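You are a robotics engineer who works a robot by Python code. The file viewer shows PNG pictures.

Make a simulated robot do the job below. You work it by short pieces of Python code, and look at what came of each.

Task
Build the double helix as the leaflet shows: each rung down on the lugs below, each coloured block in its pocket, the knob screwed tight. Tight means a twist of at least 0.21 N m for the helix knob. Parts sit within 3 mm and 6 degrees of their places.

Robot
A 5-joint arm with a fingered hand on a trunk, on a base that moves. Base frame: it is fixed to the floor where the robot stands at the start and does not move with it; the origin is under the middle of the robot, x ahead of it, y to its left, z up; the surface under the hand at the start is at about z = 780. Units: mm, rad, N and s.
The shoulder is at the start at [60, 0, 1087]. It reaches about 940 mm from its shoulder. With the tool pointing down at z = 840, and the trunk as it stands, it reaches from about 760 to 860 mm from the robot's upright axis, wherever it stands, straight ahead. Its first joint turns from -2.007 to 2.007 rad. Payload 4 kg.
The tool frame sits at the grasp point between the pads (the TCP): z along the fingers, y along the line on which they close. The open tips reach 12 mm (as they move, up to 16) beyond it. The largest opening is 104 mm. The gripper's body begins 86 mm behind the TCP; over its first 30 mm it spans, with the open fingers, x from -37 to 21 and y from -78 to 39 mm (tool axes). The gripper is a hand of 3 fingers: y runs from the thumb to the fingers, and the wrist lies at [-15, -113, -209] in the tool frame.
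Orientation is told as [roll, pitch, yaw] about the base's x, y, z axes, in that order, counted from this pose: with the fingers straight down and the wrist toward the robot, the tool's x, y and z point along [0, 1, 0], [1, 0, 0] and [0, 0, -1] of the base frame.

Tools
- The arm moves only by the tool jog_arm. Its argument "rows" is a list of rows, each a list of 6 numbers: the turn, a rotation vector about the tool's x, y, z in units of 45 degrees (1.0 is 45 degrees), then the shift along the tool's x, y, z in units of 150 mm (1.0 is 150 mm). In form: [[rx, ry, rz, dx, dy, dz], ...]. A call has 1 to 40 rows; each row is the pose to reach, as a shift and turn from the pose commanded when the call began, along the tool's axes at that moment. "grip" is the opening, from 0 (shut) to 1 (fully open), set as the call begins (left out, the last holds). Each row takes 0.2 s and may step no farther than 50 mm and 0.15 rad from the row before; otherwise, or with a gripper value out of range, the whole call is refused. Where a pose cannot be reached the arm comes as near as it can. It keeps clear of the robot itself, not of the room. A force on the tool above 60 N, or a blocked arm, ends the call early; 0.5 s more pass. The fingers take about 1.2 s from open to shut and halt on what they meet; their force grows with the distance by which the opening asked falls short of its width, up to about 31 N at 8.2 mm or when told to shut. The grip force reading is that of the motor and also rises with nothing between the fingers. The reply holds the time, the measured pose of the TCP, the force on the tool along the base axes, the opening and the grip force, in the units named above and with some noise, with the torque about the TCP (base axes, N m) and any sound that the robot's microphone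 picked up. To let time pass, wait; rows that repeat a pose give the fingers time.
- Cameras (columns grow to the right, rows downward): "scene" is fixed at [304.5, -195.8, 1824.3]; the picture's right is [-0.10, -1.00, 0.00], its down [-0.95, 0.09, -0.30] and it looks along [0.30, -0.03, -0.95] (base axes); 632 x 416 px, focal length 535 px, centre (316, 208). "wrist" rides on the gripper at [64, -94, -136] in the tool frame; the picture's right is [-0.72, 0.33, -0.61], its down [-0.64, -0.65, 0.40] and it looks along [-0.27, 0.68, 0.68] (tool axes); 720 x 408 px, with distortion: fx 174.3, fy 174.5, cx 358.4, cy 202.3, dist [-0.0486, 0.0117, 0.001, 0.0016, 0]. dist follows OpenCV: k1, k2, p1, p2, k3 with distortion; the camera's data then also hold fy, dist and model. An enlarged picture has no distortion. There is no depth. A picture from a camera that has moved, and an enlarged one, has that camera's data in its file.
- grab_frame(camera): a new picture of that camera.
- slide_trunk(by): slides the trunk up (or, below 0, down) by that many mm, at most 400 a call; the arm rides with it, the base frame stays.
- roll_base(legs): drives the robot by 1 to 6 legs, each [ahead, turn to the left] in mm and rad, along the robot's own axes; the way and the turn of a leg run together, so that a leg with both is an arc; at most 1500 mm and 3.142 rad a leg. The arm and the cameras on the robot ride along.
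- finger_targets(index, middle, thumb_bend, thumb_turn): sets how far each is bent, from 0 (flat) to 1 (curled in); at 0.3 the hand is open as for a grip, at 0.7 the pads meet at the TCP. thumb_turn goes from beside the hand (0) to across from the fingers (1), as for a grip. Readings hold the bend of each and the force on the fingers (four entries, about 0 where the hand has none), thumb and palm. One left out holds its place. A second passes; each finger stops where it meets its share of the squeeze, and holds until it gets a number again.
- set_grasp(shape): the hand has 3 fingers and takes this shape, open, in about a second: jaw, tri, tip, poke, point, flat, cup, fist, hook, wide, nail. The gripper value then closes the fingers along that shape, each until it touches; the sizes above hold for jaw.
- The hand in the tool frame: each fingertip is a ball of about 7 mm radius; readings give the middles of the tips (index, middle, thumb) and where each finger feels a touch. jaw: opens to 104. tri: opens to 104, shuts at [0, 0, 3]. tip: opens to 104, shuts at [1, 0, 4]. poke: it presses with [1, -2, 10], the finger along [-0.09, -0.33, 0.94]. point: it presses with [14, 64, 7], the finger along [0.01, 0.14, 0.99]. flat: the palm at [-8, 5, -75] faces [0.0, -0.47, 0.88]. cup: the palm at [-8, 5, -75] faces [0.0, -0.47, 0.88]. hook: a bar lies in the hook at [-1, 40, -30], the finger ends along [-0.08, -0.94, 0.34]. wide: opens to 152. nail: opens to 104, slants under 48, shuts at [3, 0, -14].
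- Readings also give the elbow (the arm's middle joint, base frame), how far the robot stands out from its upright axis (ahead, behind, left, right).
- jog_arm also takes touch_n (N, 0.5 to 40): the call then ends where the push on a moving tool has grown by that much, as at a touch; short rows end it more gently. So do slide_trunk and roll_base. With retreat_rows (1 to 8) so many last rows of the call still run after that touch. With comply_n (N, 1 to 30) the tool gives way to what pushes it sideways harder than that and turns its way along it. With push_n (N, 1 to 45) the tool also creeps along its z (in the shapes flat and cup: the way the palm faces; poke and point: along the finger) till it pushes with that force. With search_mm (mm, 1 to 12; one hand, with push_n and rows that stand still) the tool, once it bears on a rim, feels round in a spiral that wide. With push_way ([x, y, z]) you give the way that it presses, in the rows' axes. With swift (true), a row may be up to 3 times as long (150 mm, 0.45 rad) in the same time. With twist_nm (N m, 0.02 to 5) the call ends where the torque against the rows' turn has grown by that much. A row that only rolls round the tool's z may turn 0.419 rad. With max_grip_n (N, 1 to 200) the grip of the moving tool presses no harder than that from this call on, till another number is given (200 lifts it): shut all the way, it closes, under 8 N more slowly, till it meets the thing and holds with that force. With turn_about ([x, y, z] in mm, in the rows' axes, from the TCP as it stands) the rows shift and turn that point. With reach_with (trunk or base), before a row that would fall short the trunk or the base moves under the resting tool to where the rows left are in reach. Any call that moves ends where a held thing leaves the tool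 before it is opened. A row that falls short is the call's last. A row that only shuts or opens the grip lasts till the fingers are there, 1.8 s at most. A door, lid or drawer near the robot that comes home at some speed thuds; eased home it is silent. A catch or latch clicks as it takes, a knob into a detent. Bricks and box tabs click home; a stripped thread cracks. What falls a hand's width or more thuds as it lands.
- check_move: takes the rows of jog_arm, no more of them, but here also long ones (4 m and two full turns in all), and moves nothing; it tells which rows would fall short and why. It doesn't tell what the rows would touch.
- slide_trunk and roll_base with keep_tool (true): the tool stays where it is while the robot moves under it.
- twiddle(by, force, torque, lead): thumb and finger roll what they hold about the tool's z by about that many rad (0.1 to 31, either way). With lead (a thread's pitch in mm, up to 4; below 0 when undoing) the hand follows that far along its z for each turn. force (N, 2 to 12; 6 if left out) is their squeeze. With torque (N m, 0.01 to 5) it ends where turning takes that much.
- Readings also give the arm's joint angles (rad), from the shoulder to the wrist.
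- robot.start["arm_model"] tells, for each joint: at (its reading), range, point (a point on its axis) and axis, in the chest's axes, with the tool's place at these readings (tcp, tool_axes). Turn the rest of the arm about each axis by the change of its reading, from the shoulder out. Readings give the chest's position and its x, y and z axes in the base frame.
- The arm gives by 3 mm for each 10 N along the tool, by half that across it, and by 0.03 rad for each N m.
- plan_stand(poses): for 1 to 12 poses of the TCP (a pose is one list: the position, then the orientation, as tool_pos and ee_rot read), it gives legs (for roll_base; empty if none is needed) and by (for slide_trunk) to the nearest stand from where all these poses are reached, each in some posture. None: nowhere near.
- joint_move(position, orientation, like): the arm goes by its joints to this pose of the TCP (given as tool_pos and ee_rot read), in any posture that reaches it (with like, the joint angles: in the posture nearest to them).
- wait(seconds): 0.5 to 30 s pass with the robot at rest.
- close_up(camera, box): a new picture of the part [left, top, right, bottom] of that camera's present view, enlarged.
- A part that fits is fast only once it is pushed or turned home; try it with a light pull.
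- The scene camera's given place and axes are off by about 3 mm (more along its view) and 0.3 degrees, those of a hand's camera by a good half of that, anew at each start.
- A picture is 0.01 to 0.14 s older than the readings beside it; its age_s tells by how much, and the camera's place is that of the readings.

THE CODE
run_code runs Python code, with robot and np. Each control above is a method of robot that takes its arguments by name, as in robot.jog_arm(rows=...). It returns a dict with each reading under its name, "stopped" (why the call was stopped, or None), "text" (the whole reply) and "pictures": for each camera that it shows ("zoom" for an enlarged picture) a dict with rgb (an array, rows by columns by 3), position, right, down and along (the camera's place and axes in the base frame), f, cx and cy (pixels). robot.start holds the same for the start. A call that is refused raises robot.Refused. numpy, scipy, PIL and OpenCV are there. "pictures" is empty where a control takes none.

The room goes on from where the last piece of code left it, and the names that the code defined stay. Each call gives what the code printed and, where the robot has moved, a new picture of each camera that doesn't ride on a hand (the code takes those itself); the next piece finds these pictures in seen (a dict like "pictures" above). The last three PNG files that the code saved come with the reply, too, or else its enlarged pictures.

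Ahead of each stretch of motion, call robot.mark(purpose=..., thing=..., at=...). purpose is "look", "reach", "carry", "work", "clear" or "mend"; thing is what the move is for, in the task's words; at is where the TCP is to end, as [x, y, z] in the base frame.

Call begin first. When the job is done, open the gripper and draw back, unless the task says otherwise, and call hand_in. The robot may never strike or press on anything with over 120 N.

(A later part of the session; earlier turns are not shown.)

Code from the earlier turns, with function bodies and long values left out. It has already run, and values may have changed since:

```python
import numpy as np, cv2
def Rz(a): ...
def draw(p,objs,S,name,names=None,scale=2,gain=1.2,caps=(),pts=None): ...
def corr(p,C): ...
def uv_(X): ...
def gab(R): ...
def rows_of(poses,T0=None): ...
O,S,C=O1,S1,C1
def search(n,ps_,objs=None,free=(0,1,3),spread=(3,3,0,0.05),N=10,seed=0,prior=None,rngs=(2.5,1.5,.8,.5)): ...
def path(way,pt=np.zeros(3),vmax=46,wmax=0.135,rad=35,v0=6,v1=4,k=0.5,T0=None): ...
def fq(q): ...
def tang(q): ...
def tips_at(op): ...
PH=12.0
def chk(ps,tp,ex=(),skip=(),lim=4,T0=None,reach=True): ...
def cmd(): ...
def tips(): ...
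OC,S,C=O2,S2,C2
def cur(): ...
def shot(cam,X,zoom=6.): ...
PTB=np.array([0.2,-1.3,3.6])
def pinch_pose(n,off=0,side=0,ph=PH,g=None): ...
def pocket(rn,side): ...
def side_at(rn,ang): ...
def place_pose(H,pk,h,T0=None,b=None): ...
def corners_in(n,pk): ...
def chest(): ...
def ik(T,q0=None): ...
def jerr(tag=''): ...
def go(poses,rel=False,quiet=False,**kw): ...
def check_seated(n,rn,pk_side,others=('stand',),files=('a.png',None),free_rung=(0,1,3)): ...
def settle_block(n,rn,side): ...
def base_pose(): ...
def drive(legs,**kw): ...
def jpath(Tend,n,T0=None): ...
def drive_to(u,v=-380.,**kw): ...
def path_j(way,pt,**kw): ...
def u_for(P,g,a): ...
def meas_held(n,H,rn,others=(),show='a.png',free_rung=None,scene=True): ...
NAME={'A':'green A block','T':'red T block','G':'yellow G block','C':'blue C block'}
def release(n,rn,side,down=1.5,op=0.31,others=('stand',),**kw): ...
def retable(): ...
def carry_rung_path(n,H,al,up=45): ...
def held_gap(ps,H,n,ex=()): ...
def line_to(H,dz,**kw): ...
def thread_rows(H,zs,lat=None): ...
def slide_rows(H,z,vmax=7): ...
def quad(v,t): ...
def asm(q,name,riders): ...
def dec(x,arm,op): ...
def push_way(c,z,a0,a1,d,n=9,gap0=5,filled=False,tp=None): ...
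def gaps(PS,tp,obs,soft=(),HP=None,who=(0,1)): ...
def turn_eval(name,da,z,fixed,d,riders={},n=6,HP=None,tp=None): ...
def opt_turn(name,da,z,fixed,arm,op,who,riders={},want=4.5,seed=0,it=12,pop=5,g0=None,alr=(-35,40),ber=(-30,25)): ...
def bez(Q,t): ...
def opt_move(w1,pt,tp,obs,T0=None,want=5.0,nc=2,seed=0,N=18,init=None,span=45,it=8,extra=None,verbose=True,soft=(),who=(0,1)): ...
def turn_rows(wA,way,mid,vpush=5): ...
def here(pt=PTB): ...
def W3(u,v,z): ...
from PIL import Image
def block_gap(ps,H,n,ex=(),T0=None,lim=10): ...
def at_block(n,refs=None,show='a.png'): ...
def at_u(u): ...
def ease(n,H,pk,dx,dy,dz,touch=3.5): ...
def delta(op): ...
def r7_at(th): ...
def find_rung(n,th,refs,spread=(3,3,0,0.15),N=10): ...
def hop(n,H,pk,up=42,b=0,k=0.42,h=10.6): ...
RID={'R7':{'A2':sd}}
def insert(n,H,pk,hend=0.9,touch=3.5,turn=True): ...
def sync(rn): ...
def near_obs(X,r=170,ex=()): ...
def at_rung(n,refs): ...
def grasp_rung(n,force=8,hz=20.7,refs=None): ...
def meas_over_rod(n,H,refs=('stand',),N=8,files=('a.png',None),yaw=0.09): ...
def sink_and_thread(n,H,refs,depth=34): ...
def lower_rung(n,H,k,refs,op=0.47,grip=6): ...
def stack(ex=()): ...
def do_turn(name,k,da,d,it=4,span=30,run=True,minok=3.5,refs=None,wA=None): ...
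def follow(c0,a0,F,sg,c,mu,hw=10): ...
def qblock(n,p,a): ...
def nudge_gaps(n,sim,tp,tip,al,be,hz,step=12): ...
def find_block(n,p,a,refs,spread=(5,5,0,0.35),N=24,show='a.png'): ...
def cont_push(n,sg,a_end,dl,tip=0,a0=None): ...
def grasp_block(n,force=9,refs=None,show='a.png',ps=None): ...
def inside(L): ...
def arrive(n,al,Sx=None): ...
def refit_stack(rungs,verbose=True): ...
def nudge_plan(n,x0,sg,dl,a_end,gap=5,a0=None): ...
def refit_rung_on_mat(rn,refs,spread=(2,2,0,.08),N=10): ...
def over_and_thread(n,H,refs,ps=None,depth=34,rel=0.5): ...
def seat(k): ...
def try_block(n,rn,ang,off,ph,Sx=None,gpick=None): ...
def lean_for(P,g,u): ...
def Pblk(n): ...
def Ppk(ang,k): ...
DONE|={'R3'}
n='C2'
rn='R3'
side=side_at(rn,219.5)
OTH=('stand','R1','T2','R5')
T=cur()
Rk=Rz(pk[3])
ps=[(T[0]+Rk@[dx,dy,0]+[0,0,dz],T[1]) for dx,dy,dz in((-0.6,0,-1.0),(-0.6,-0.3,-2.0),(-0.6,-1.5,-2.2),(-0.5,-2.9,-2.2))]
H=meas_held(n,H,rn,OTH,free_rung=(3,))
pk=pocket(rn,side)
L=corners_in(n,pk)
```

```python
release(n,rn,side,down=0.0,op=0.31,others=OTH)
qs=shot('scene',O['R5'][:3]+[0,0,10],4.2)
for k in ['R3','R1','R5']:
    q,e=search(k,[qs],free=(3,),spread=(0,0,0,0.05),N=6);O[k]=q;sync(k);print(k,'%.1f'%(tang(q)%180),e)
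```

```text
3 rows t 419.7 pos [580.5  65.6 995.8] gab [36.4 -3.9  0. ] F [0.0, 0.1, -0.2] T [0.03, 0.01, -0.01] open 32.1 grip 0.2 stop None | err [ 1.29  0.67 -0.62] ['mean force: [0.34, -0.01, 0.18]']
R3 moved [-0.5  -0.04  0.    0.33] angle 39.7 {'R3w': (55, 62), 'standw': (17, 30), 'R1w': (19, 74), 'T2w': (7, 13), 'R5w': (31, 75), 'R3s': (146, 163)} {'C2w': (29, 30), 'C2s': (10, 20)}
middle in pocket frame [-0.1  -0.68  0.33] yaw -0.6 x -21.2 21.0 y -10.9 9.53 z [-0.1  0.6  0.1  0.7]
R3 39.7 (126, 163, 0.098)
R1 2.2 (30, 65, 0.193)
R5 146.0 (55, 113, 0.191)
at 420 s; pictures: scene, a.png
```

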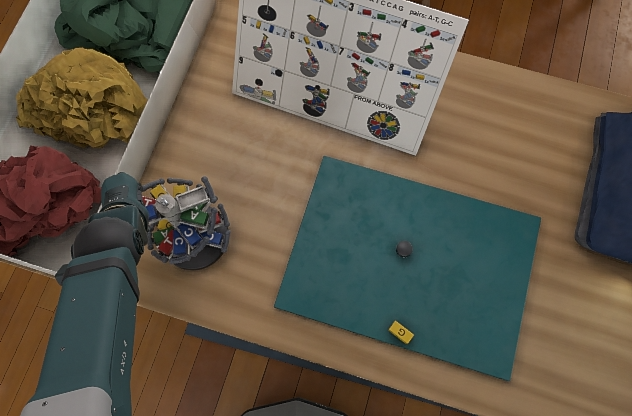

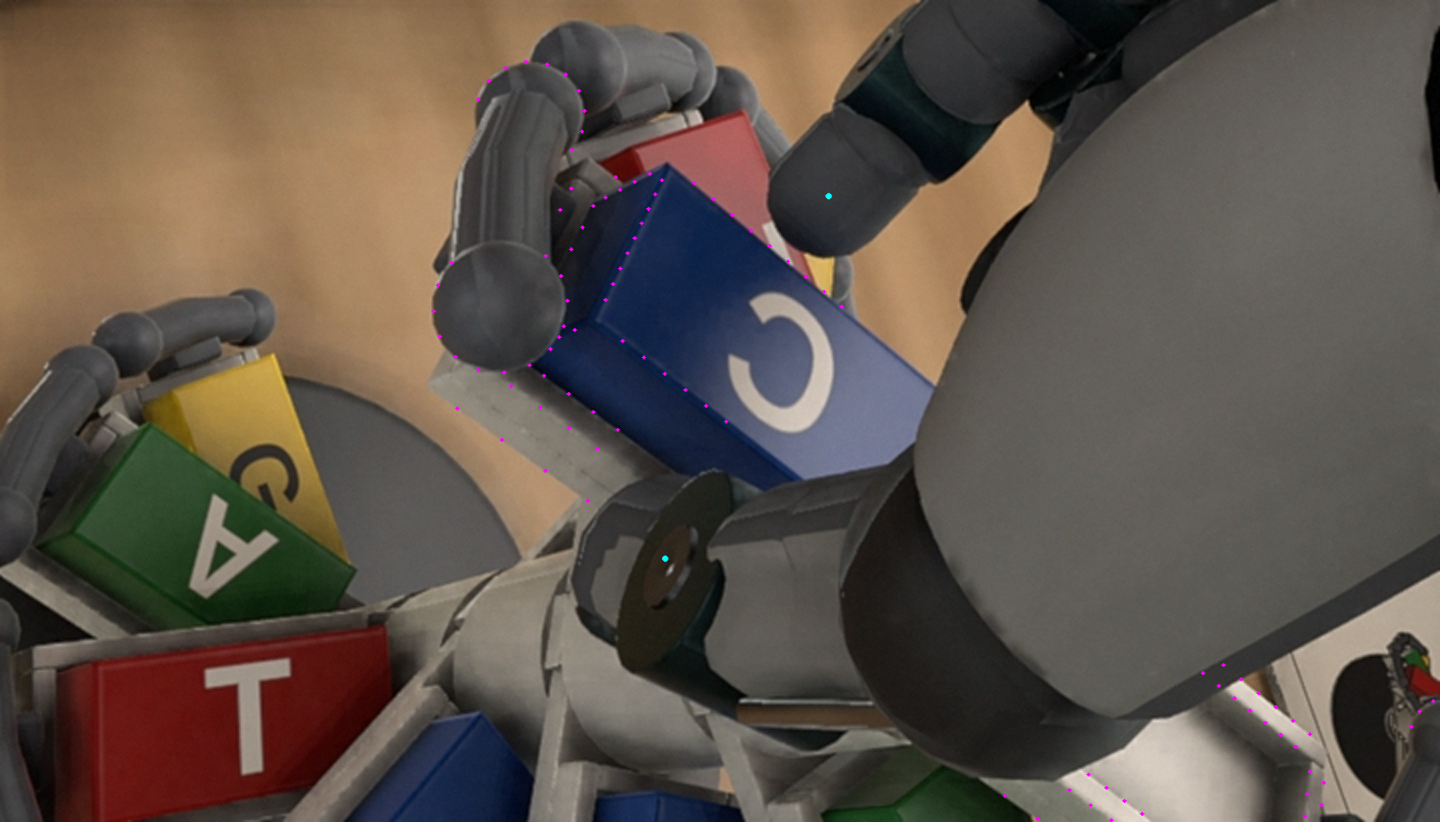

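```python
O['R3'][:2]=O['stand'][:2];settle_block(n,rn,side);RID['R3'][n]=side;DONE|={'C2'};sync('R3')
n='G3';P,a,g=pinch_pose(n,0,0,PH,g=-20);print(a,g)
s=cur()[0]+cur()[1]@PTB;print(here(PTB))
way=[(s+[0,0,58],-4,0),(W3(-60,110,1030),-1,0),(P+[0,0,85],a,0),(P,a,0)]
ps=path(way,pt=PTB,rad=[30,110,50],v0=4,v1=3.3,k=0.42)
cl=chk(ps,tips(),lim=16);cl2=chk(ps,tips_at(36),lim=16,reach=False)
txt=robot.check_move(rows=rows_of(ps))['text']
if min(v[0] for k,v in cl.items() if k[1]!='G3')>4 and min(v[0] for v in cl2.values())>6 and 'every row' in txt:
    robot.mark(purpose='reach',thing=NAME['G'],at=list(map(float,ps[-1][0])))
    r=go(ps,rel=0.3,grip=0.35)
    d_=at_block(n,refs=('knob','stand'))
    qs=shot('scene',O['R5'][:3]+[0,0,10],4.2)
    for k in ['R3','R1','R5','R4','R7','R2','R6']:
        q,e=search(k,[qs],free=(3,),spread=(0,0,0,0.05),N=6);O[k]=q;sync(k);print(k,'%.1f'%(tang(q)%180),e)
    draw(corr(qs,C),O,S,'b.png',names=['R3','C2'],caps=qs['caps'],gain=1.3)
```

```text
0.8284924202187203 -20.621973544791786
[-282.27  131.08  993.22]
22 rows; every row is in reach ; gaps {('th3', 'R3'): (10.2, 0), ('ix3', 'R3'): (9.4, 0), ('th3', 'C2'): (6.5, 0), ('ix3', 'C2'): (6.1, 0), ('th3', 'G3'): (5.2, 95), ('ix3', 'G3'): (7.3, 95), ('ix2', 'floor'): (13.2, 96)}
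22 rows;  ; gaps {('th3', 'R3'): (11.6, 0), ('ix3', 'R3'): (10.3, 0), ('th3', 'C2'): (9.0, 0), ('ix3', 'C2'): (8.0, 0), ('th3', 'G3'): (7.8, 95), ('ix3', 'G3'): (9.2, 95), ('ix2', 'floor'): (13.2, 96)}
22 rows t 424.5 pos [ 368.4 -360.1  802.5] gab [-20.4   0.7   0.1] F [0.0, 0.4, -0.6] T [-0.01, 0.0, 0.0] open 35.1 grip 0.0 stop None | err [ 1.01 -0.18 -1.41] []
view [-0.28 -0.34  0.01  0.11 -0.06  0.47] tool shift [ 0.15 -0.1   0.51] {'knobw': (36, 56)}
G3 moved [ 0.5  -0.33  0.   -0.14] angle -20.8 (51, 68, 0.063)
pinch in block frame [-0.27  1.31 11.24]
R3 39.2 (92, 210, 0.194)
R1 2.3 (55, 106, 0.187)
R5 146.1 (55, 109, 0.189)
R4 111.5 (49, 90, 0.126)
R7 74.3 (33, 75, 0.211)
R2 37.4 (38, 87, 0.225)
R6 2.2 (41, 71, 0.114)
at 425 s; pictures: scene, a.png, b.png
```

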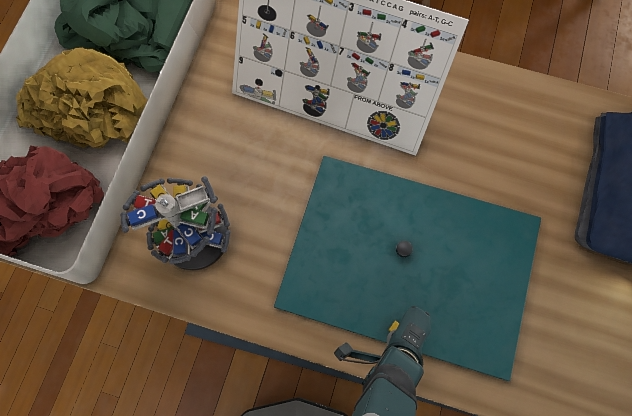

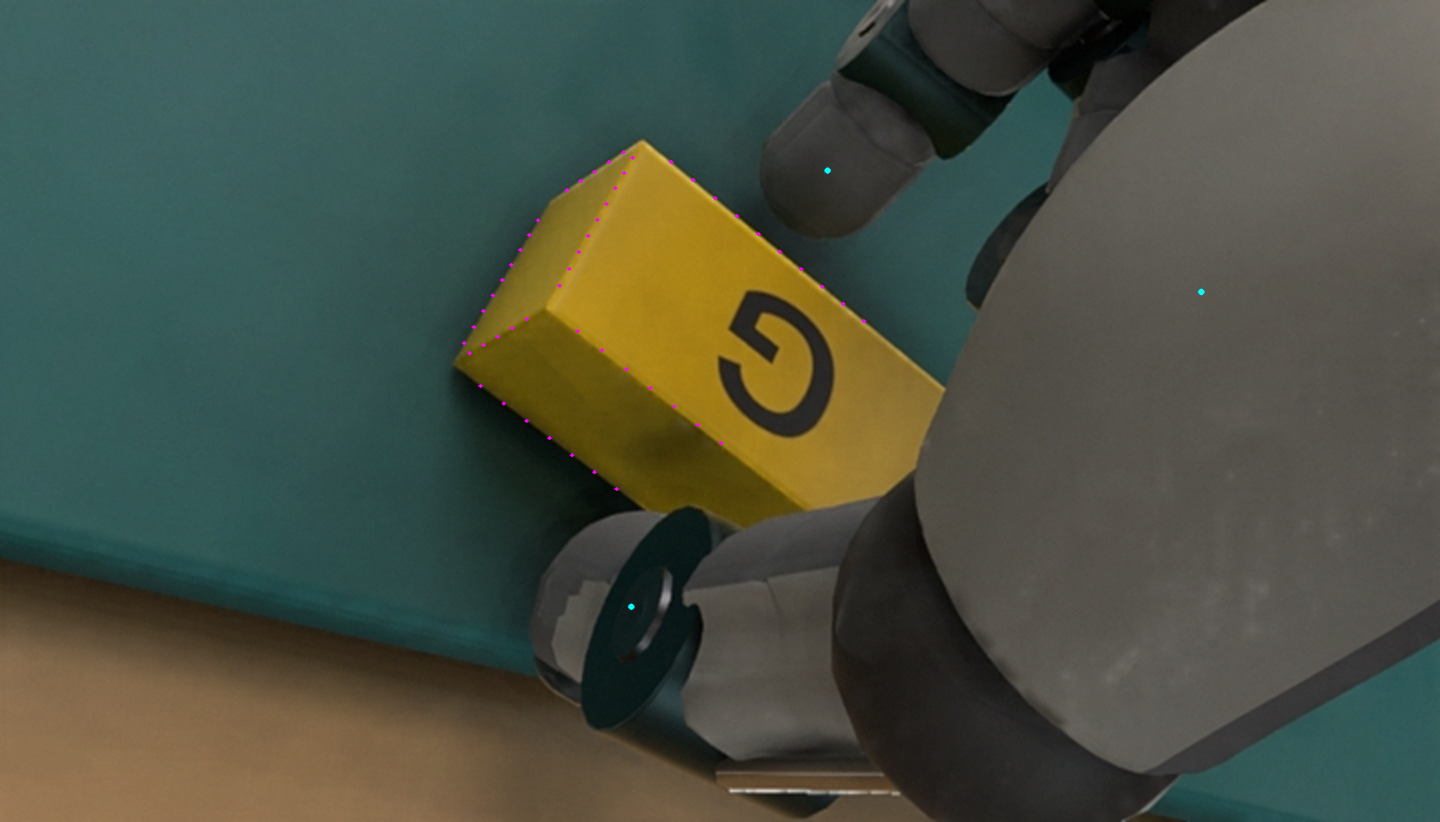

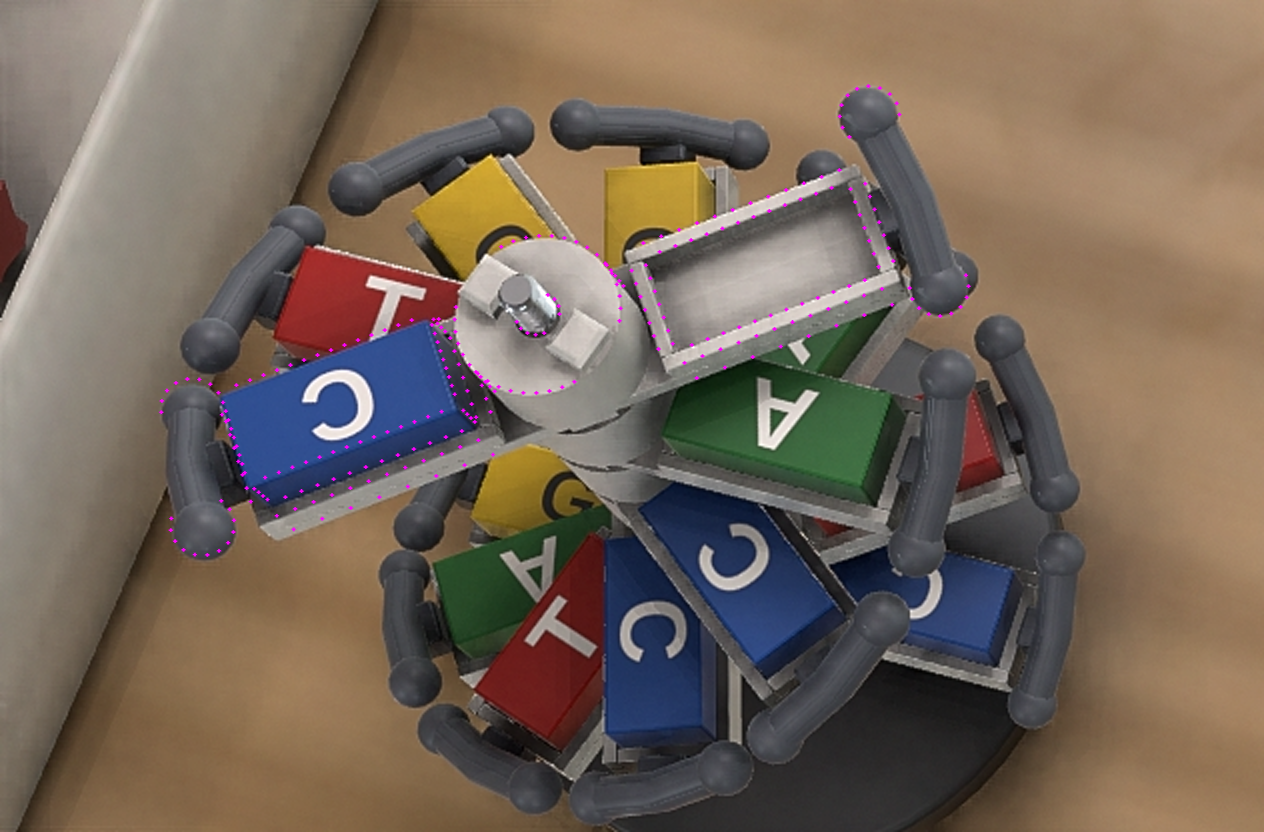

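```python
q,e=search('R3',[qs],free=(0,1,3),spread=(0.5,0.5,0,0.02),N=6);print(q[:2]-O['stand'][:2],tang(q),e);O['R3']=q;sync('R3')
T=cur()
H=grasp_block(n,force=9,refs=('knob',),ps=[(T[0]+[0,0,0.6],T[1])])
rn='R3';side=side_at(rn,39.5);pk=pocket(rn,side)
w_,qb,gh=place_pose(H,pk,10.6,b=0);s=np.array(O[n][:3]);g=gab(cur()[1]);print(w_[1:],fq(qb)[4:],gh,uv_(w_[0]),w_[0][2])
way=[(s+[0,0,80],g[1],0),(W3(-70,165,1030),-7,0),(w_[0]+[0,0,54],w_[1],0),w_]
ps=path(way,pt=H[0],rad=[40,80,27],v0=4,v1=3,k=0.42)
cl=chk(ps,tips(),ex=(n,),lim=14);bg=block_gap(ps,H,n,lim=20);print(bg)
```

```text
[-0.5   0.01] 39.65324769220257 (165, 223, 0.096)
1 rows t 426.0 pos [ 368.  -361.5  803.5] gab [-20.4   0.7   0.1] F [-0.4, 0.2, 0.5] T [0.02, -0.03, 0.0] open 15.2 grip 8.9 stop None | err [-1.44  0.12 -1.32] []
view [-0.52 -0.86  0.09  0.68 -0.35  1.14] tool shift [ 0.81 -0.42  1.22] {'knobw': (38, 51)}
G3 moved [-0.46 -0.23  0.    1.33] angle -19.4 (40, 67, 0.077)
pinch in block frame [-0.48 -0.39 11.75] tilt [-0.37 -0.22] {'G3w': (43, 46), 'G3s': (4, 13)} template (160, 45) tips [ 0.82 12.99  4.03] [ -0.15 -16.98   2.9 ]
(-10.992952563865483, 0) [-11.21  -3.75] 38.77004079310926 [-217.45  185.76] 994.5846922136229
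21 rows; every row is in reach ; gaps {('ix3', 'R3'): (13.8, 88)}
{'R3': (4.4, 88), 'stand': (15.8, 86), 'R1': (14.4, 88)}
at 426 s; pictures: scene, a.png
```

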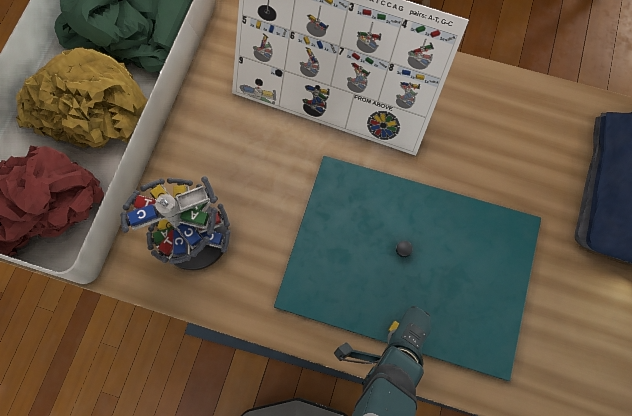

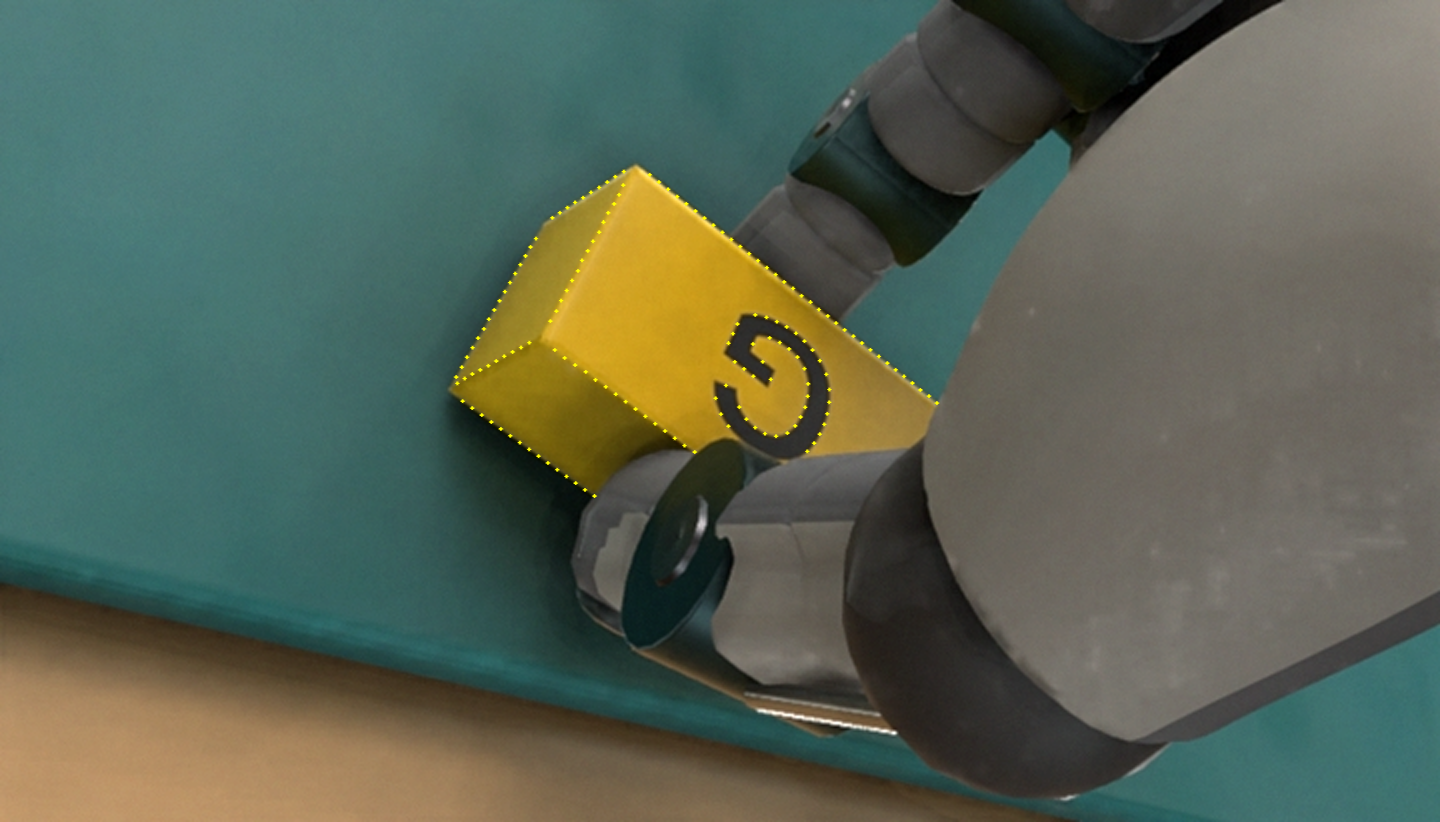

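```python
wv=(w_[0]+Rz(pk[3])@[1.0,0,0.5],w_[1],w_[2])
way=[(s+[0,0,80],g[1],0),(W3(-70,165,1030),-7,0),(wv[0]+[0,0,54],w_[1],0),wv]
ps=path(way,pt=H[0],rad=[40,80,27],v0=4,v1=2.6,k=0.42)
robot.mark(purpose='carry',thing=NAME['G'],at=list(map(float,ps[-1][0]+[0,0,-10])))
r=go(ps,rel=0.2)
OTH=('stand','R1','T2','A3','C2','R5')
H=meas_held(n,H,rn,OTH,free_rung=(3,));pk=pocket(rn,side);L=corners_in(n,pk)
```

```text
21 rows t 430.5 pos [ 606.2  -14.4 1011.2] gab [ 38.5 -10.8  -0.1] F [0.3, 0.2, 0.2] T [0.0, -0.02, 0.0] open 13.9 grip 8.8 stop None | err [0.87 0.28 2.01] []
view [-0.2 -0.5 -0.8 -1.  -0.3 -0.9] in-hand change [-0.15 -0.03  0.28] [ 1.33 -0.16  0.43] {'R3w': (57, 62), 'standw': (22, 32), 'R1w': (32, 78), 'T2w': (12, 19), 'A3w': (39, 45), 'C2w': (24, 50), 'R5w': (34, 81), 'R3s': (35, 40)} {'G3w': (156, 159), 'G3s': (28, 31)} rung moved [0.   0.   0.   0.04]
middle in pocket frame [ 1.5  -0.17 16.35] yaw -0.9 x -19.21 22.21 y -10.45 10.11 z [20.6 20.8 11.9 12.1]
at 431 s; pictures: scene, a.png
```

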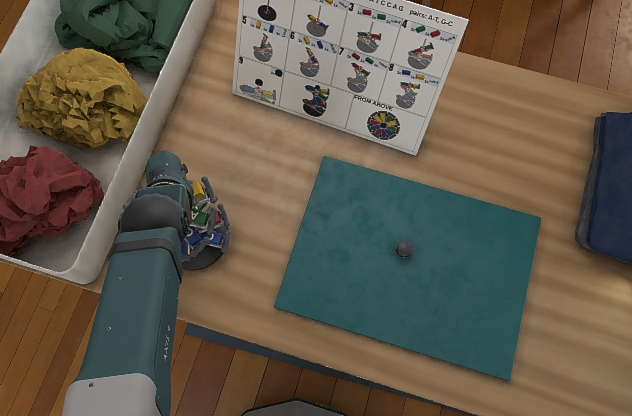

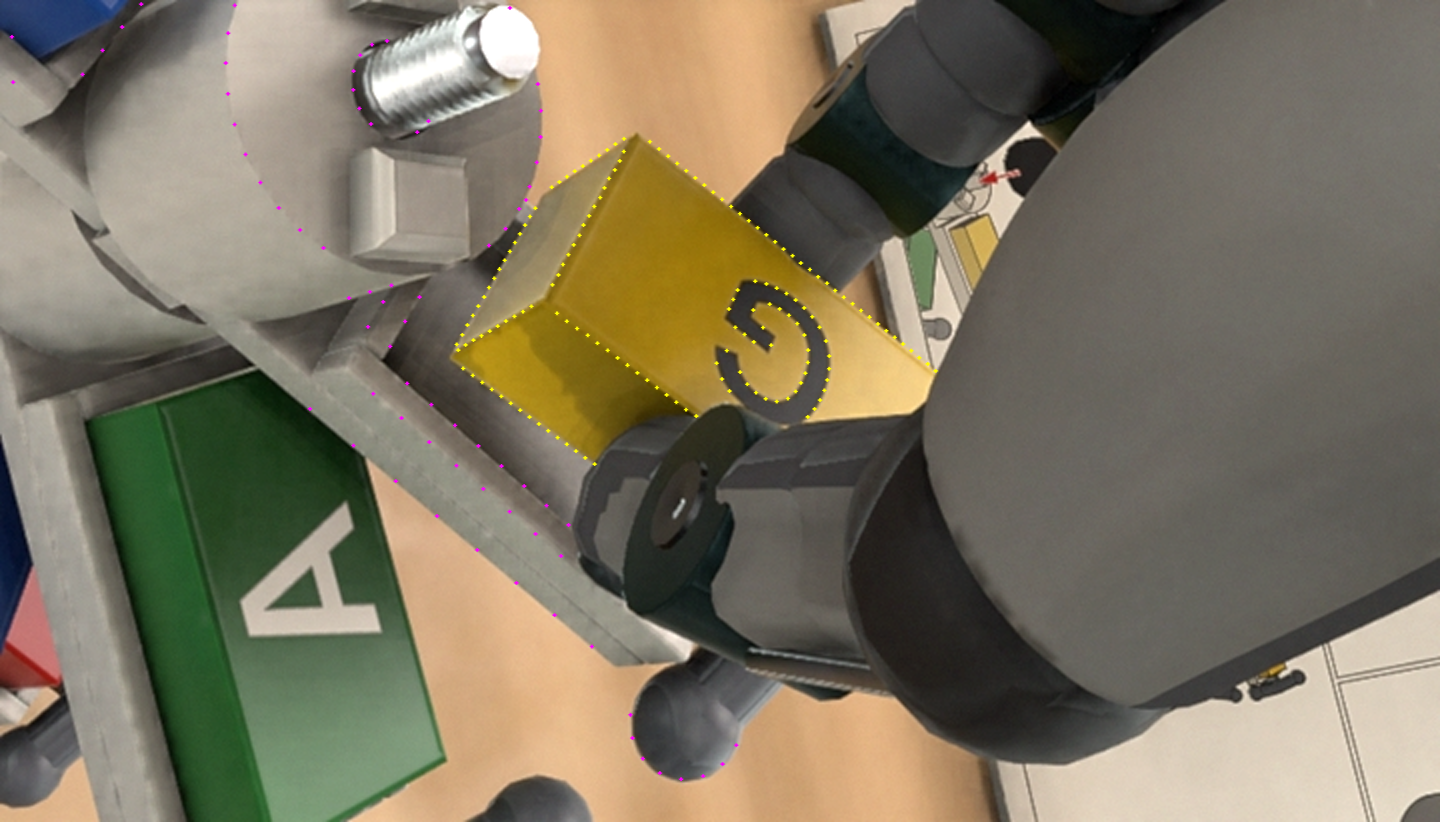

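```python
print(cur()[0]-cmd()[0])
r=insert(n,H,pk,hend=0.4)
H=meas_held(n,H,rn,OTH,free_rung=(3,));pk=pocket(rn,side);L=corners_in(n,pk);print(inside(L),tang(O[rn]))
```

```text
[-0.18 -0.13  0.96]
6 rows t 432.1 pos [606.6 -14.4 999.7] gab [ 38.5 -10.8   0.1] F [-0.7, 0.9, 0.7] T [0.01, 0.0, 0.01] open 13.7 grip 9.3 stop None | err [ 0.28 -1.84  1.33] []
view [-0.2 -2.1  1.  -0.9  1.  -0.9] in-hand change [ 0.07 -0.2  -0.13] [0.51 0.02 0.01] {'R3w': (38, 53), 'standw': (12, 36), 'R1w': (34, 78), 'T2w': (13, 15), 'A3w': (42, 46), 'C2w': (16, 43), 'R5w': (37, 79), 'R3s': (27, 31)} {'G3w': (121, 135), 'G3s': (20, 31)} rung moved [ 0.    0.    0.   -0.65]
middle in pocket frame [ 0.66 -0.25  5.52] yaw -0.2 x -19.96 21.28 y -10.28 9.78 z [ 9.6 10.1  1.   1.4]
True 39.04084560819683
at 432 s; pictures: scene, a.png
```

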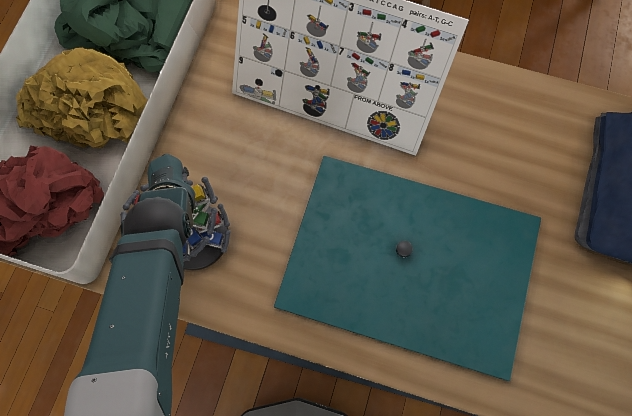

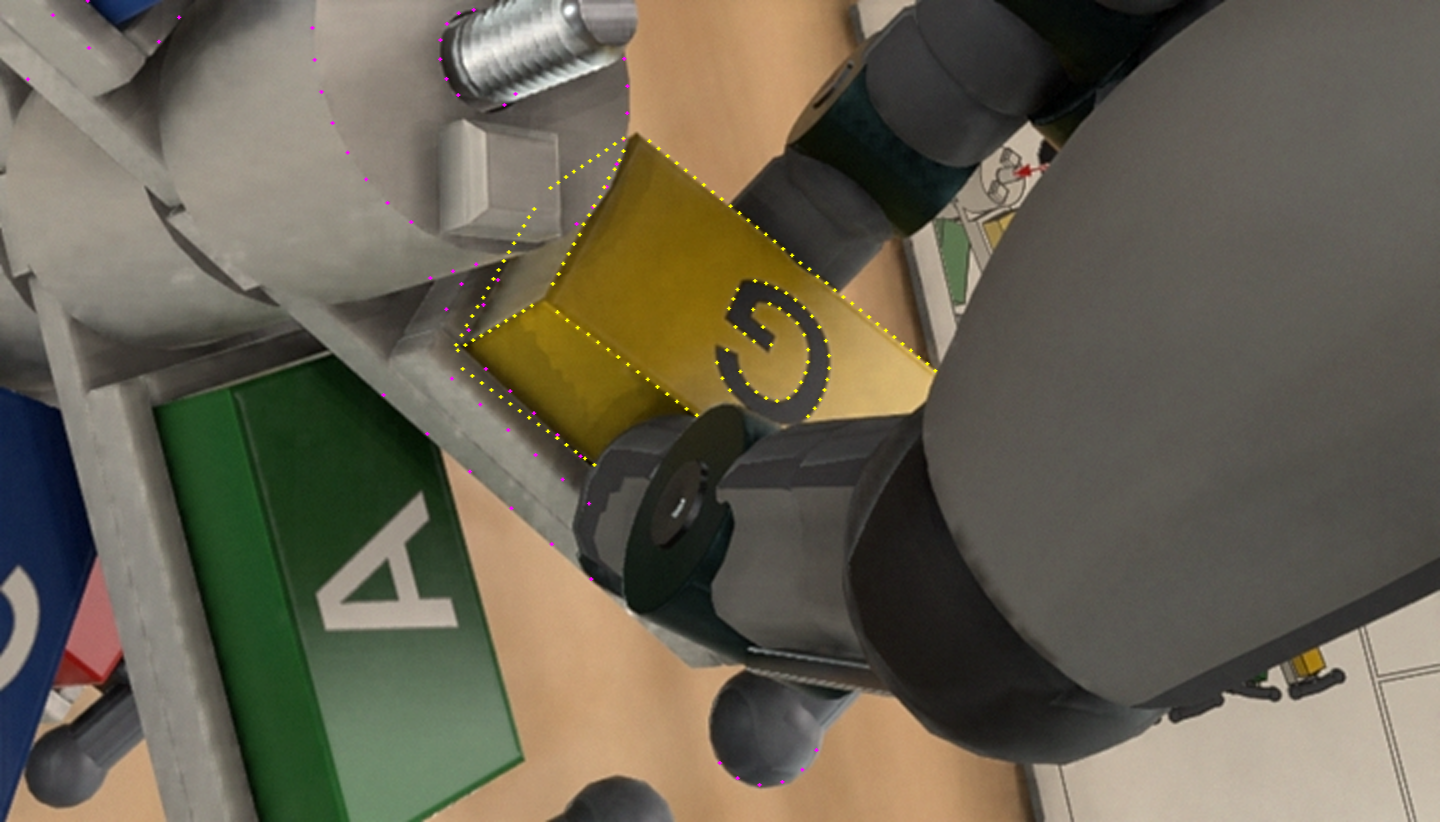

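```python
r=ease(n,H,pk,-0.9,0.6,-3.2)
H=meas_held(n,H,rn,OTH,free_rung=(3,));H=meas_held(n,H,rn,(),free_rung=(3,));pk=pocket(rn,side);L=corners_in(n,pk);print(inside(L),tang(O[rn]))
```

```text
3 rows t 433.1 pos [606.  -12.2 996.5] gab [ 38.5 -10.7  -0.1] F [0.5, -0.9, 0.9] T [-0.01, 0.0, 0.01] open 13.7 grip 8.7 stop None | err [-0.66 -1.32 -0.24] []
view [-0.3 -2.8  0.8 -0.4  0.6 -0.1] in-hand change [ 0.02  0.08 -0.09] [0.02 3.42 1.27] {'R3w': (37, 44), 'standw': (13, 33), 'R1w': (36, 79), 'T2w': (13, 15), 'A3w': (45, 46), 'C2w': (14, 38), 'R5w': (38, 80), 'R3s': (23, 39)} {'G3w': (113, 121), 'G3s': (21, 32)} rung moved [ 0.    0.    0.   -0.15]
view [-0.2 -0.4  0.7 -0.   0.7 -0.1] in-hand change [ 0.45 -0.09 -0.16] [-0.02  1.25 -0.68] {'R3w': (41, 48), 'R3s': (24, 39)} {'G3w': (111, 124), 'G3s': (22, 27)} rung moved [ 0.  0.  0. -0.]
middle in pocket frame [-0.36 -0.28  2.23] yaw -0.6 x -21.32 20.59 y -10.47 9.9 z [ 4.6  5.  -0.6 -0.2]
True 38.8910199229158
at 433 s; pictures: scene, a.png
```

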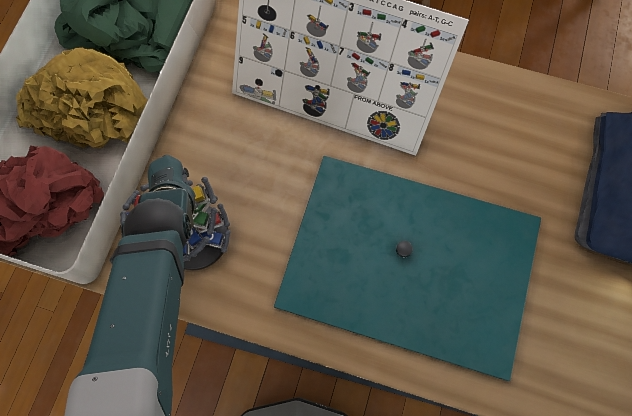

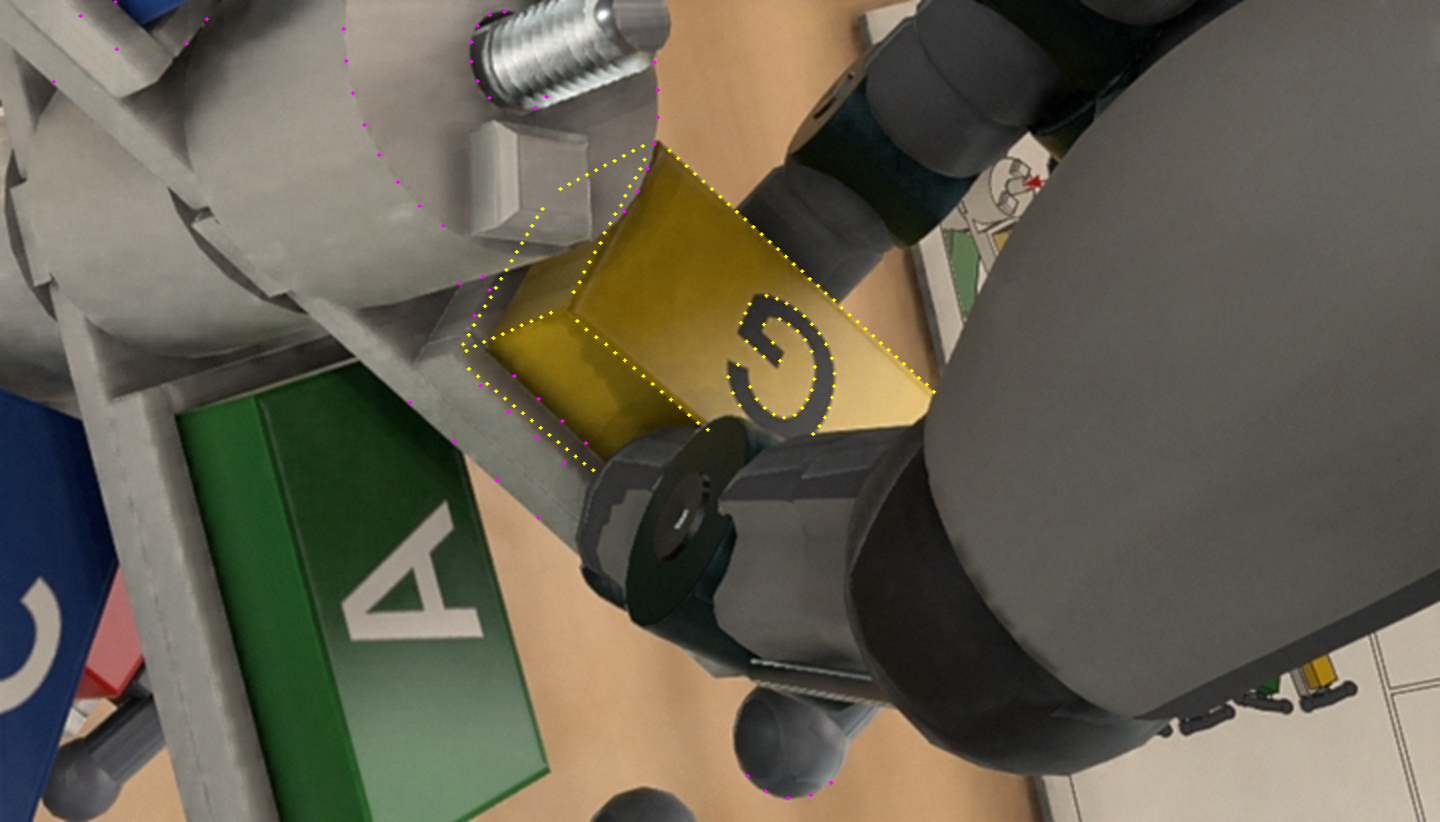

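```python
release(n,rn,side,down=1.0,op=0.31,others=OTH)
p_=shot('scene',O['R3'][:3]+[0,0,10],5);Image.fromarray(p_['rgb']).resize((1264,832),Image.LANCZOS).save('b.png')
```

```text
3 rows t 434.2 pos [605.7 -12.8 995.5] gab [ 38.6 -10.7  -0.1] F [0.3, -0.8, -0.4] T [0.03, 0.0, 0.0] open 33.1 grip 0.0 stop None | err [ 0.73  1.96 -0.81] ['mean force: [0.0, -0.22, 0.02]']
R3 moved [0.05 0.04 0.   0.09] angle 39.0 {'R3w': (41, 43), 'standw': (14, 35), 'R1w': (36, 79), 'T2w': (14, 15), 'A3w': (40, 43), 'C2w': (19, 40), 'R5w': (39, 80), 'R3s': (28, 42)} {'G3w': (18, 25), 'G3s': (20, 23)}
middle in pocket frame [-0.67 -0.58  0.48] yaw 0.4 x -21.74 20.4 y -10.72 9.56 z [0.1 0.7 0.3 0.9]
at 434 s; pictures: scene, a.png, b.png
```

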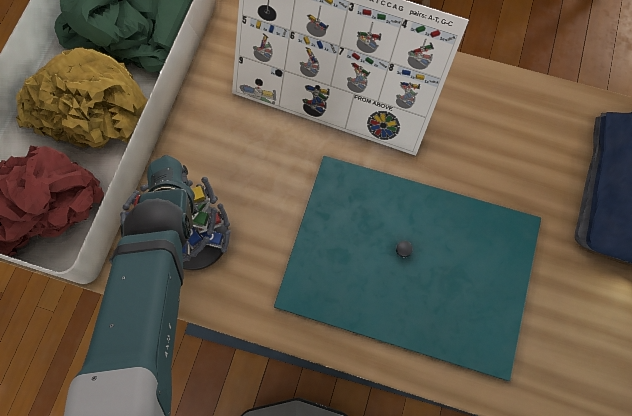

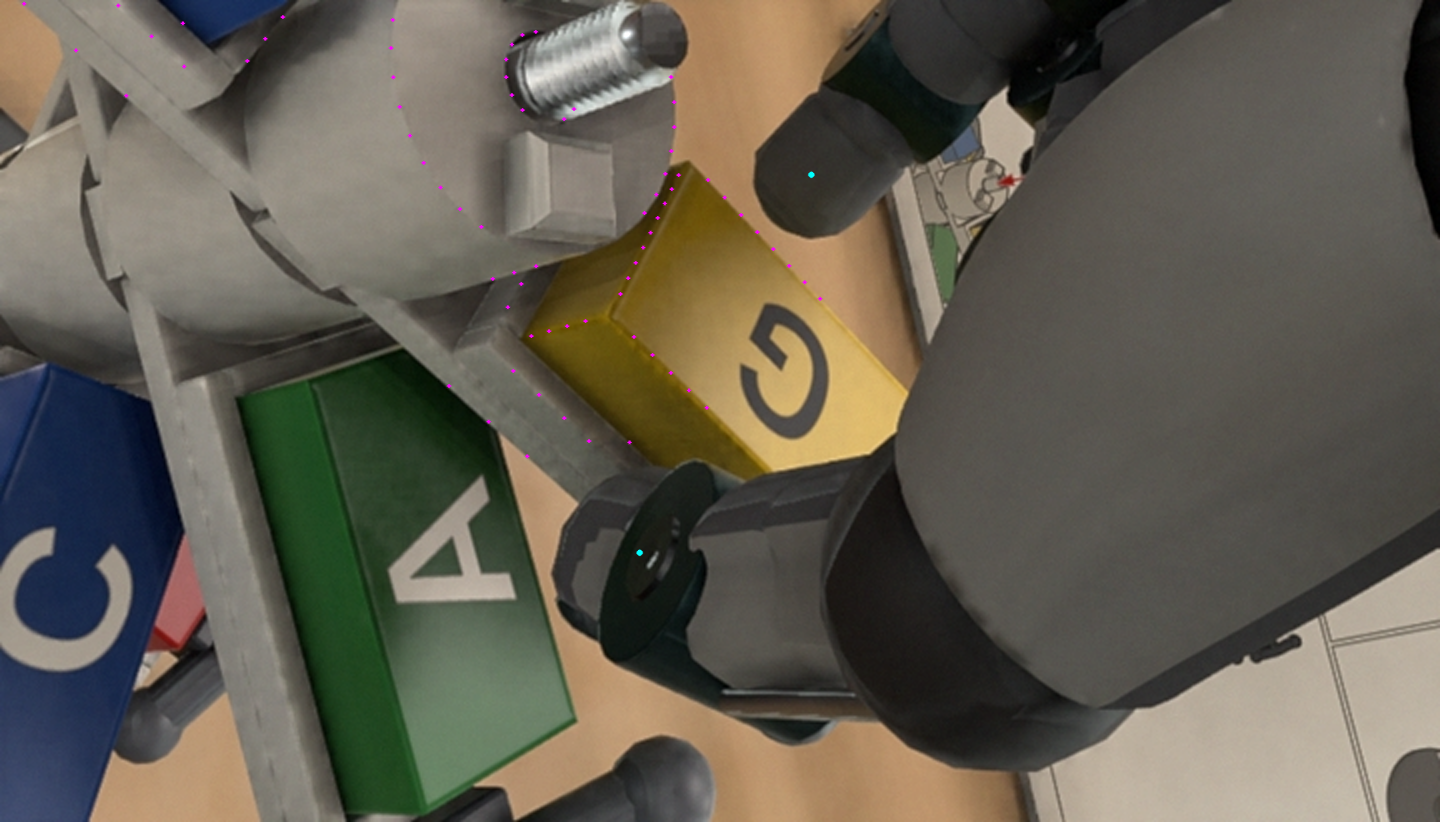

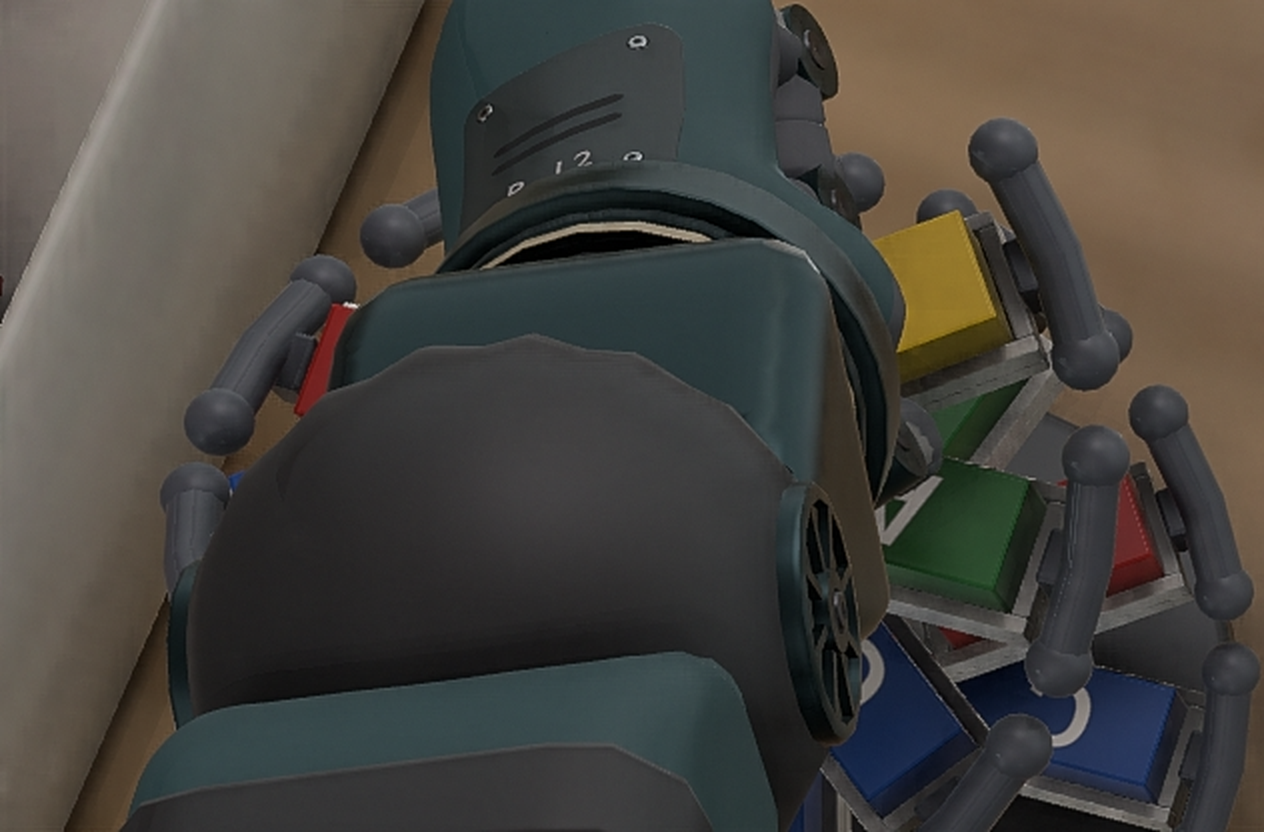

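```python
settle_block(n,rn,side);RID['R3'][n]=side;DONE|={'G3'};sync('R3')
p_=shot('scene',O['knob'][:3]+[0,0,9],8);Image.fromarray(p_['rgb']).resize((1264,832),Image.LANCZOS).save('a.png')
p_=robot.close_up(camera='scene',box=[228,40,360,127])['pictures']['zoom'];Image.fromarray(p_['rgb']).resize((1264,832),Image.LANCZOS).save('b.png')
p_=robot.close_up(camera='scene',box=[335,40,467,160])['pictures']['zoom'];Image.fromarray(p_['rgb']).resize((p_['rgb'].shape[1]*2,p_['rgb'].shape[0]*2),Image.LANCZOS).save('c.png')
```

```text
at 434 s; pictures: a.png, b.png, c.png
```

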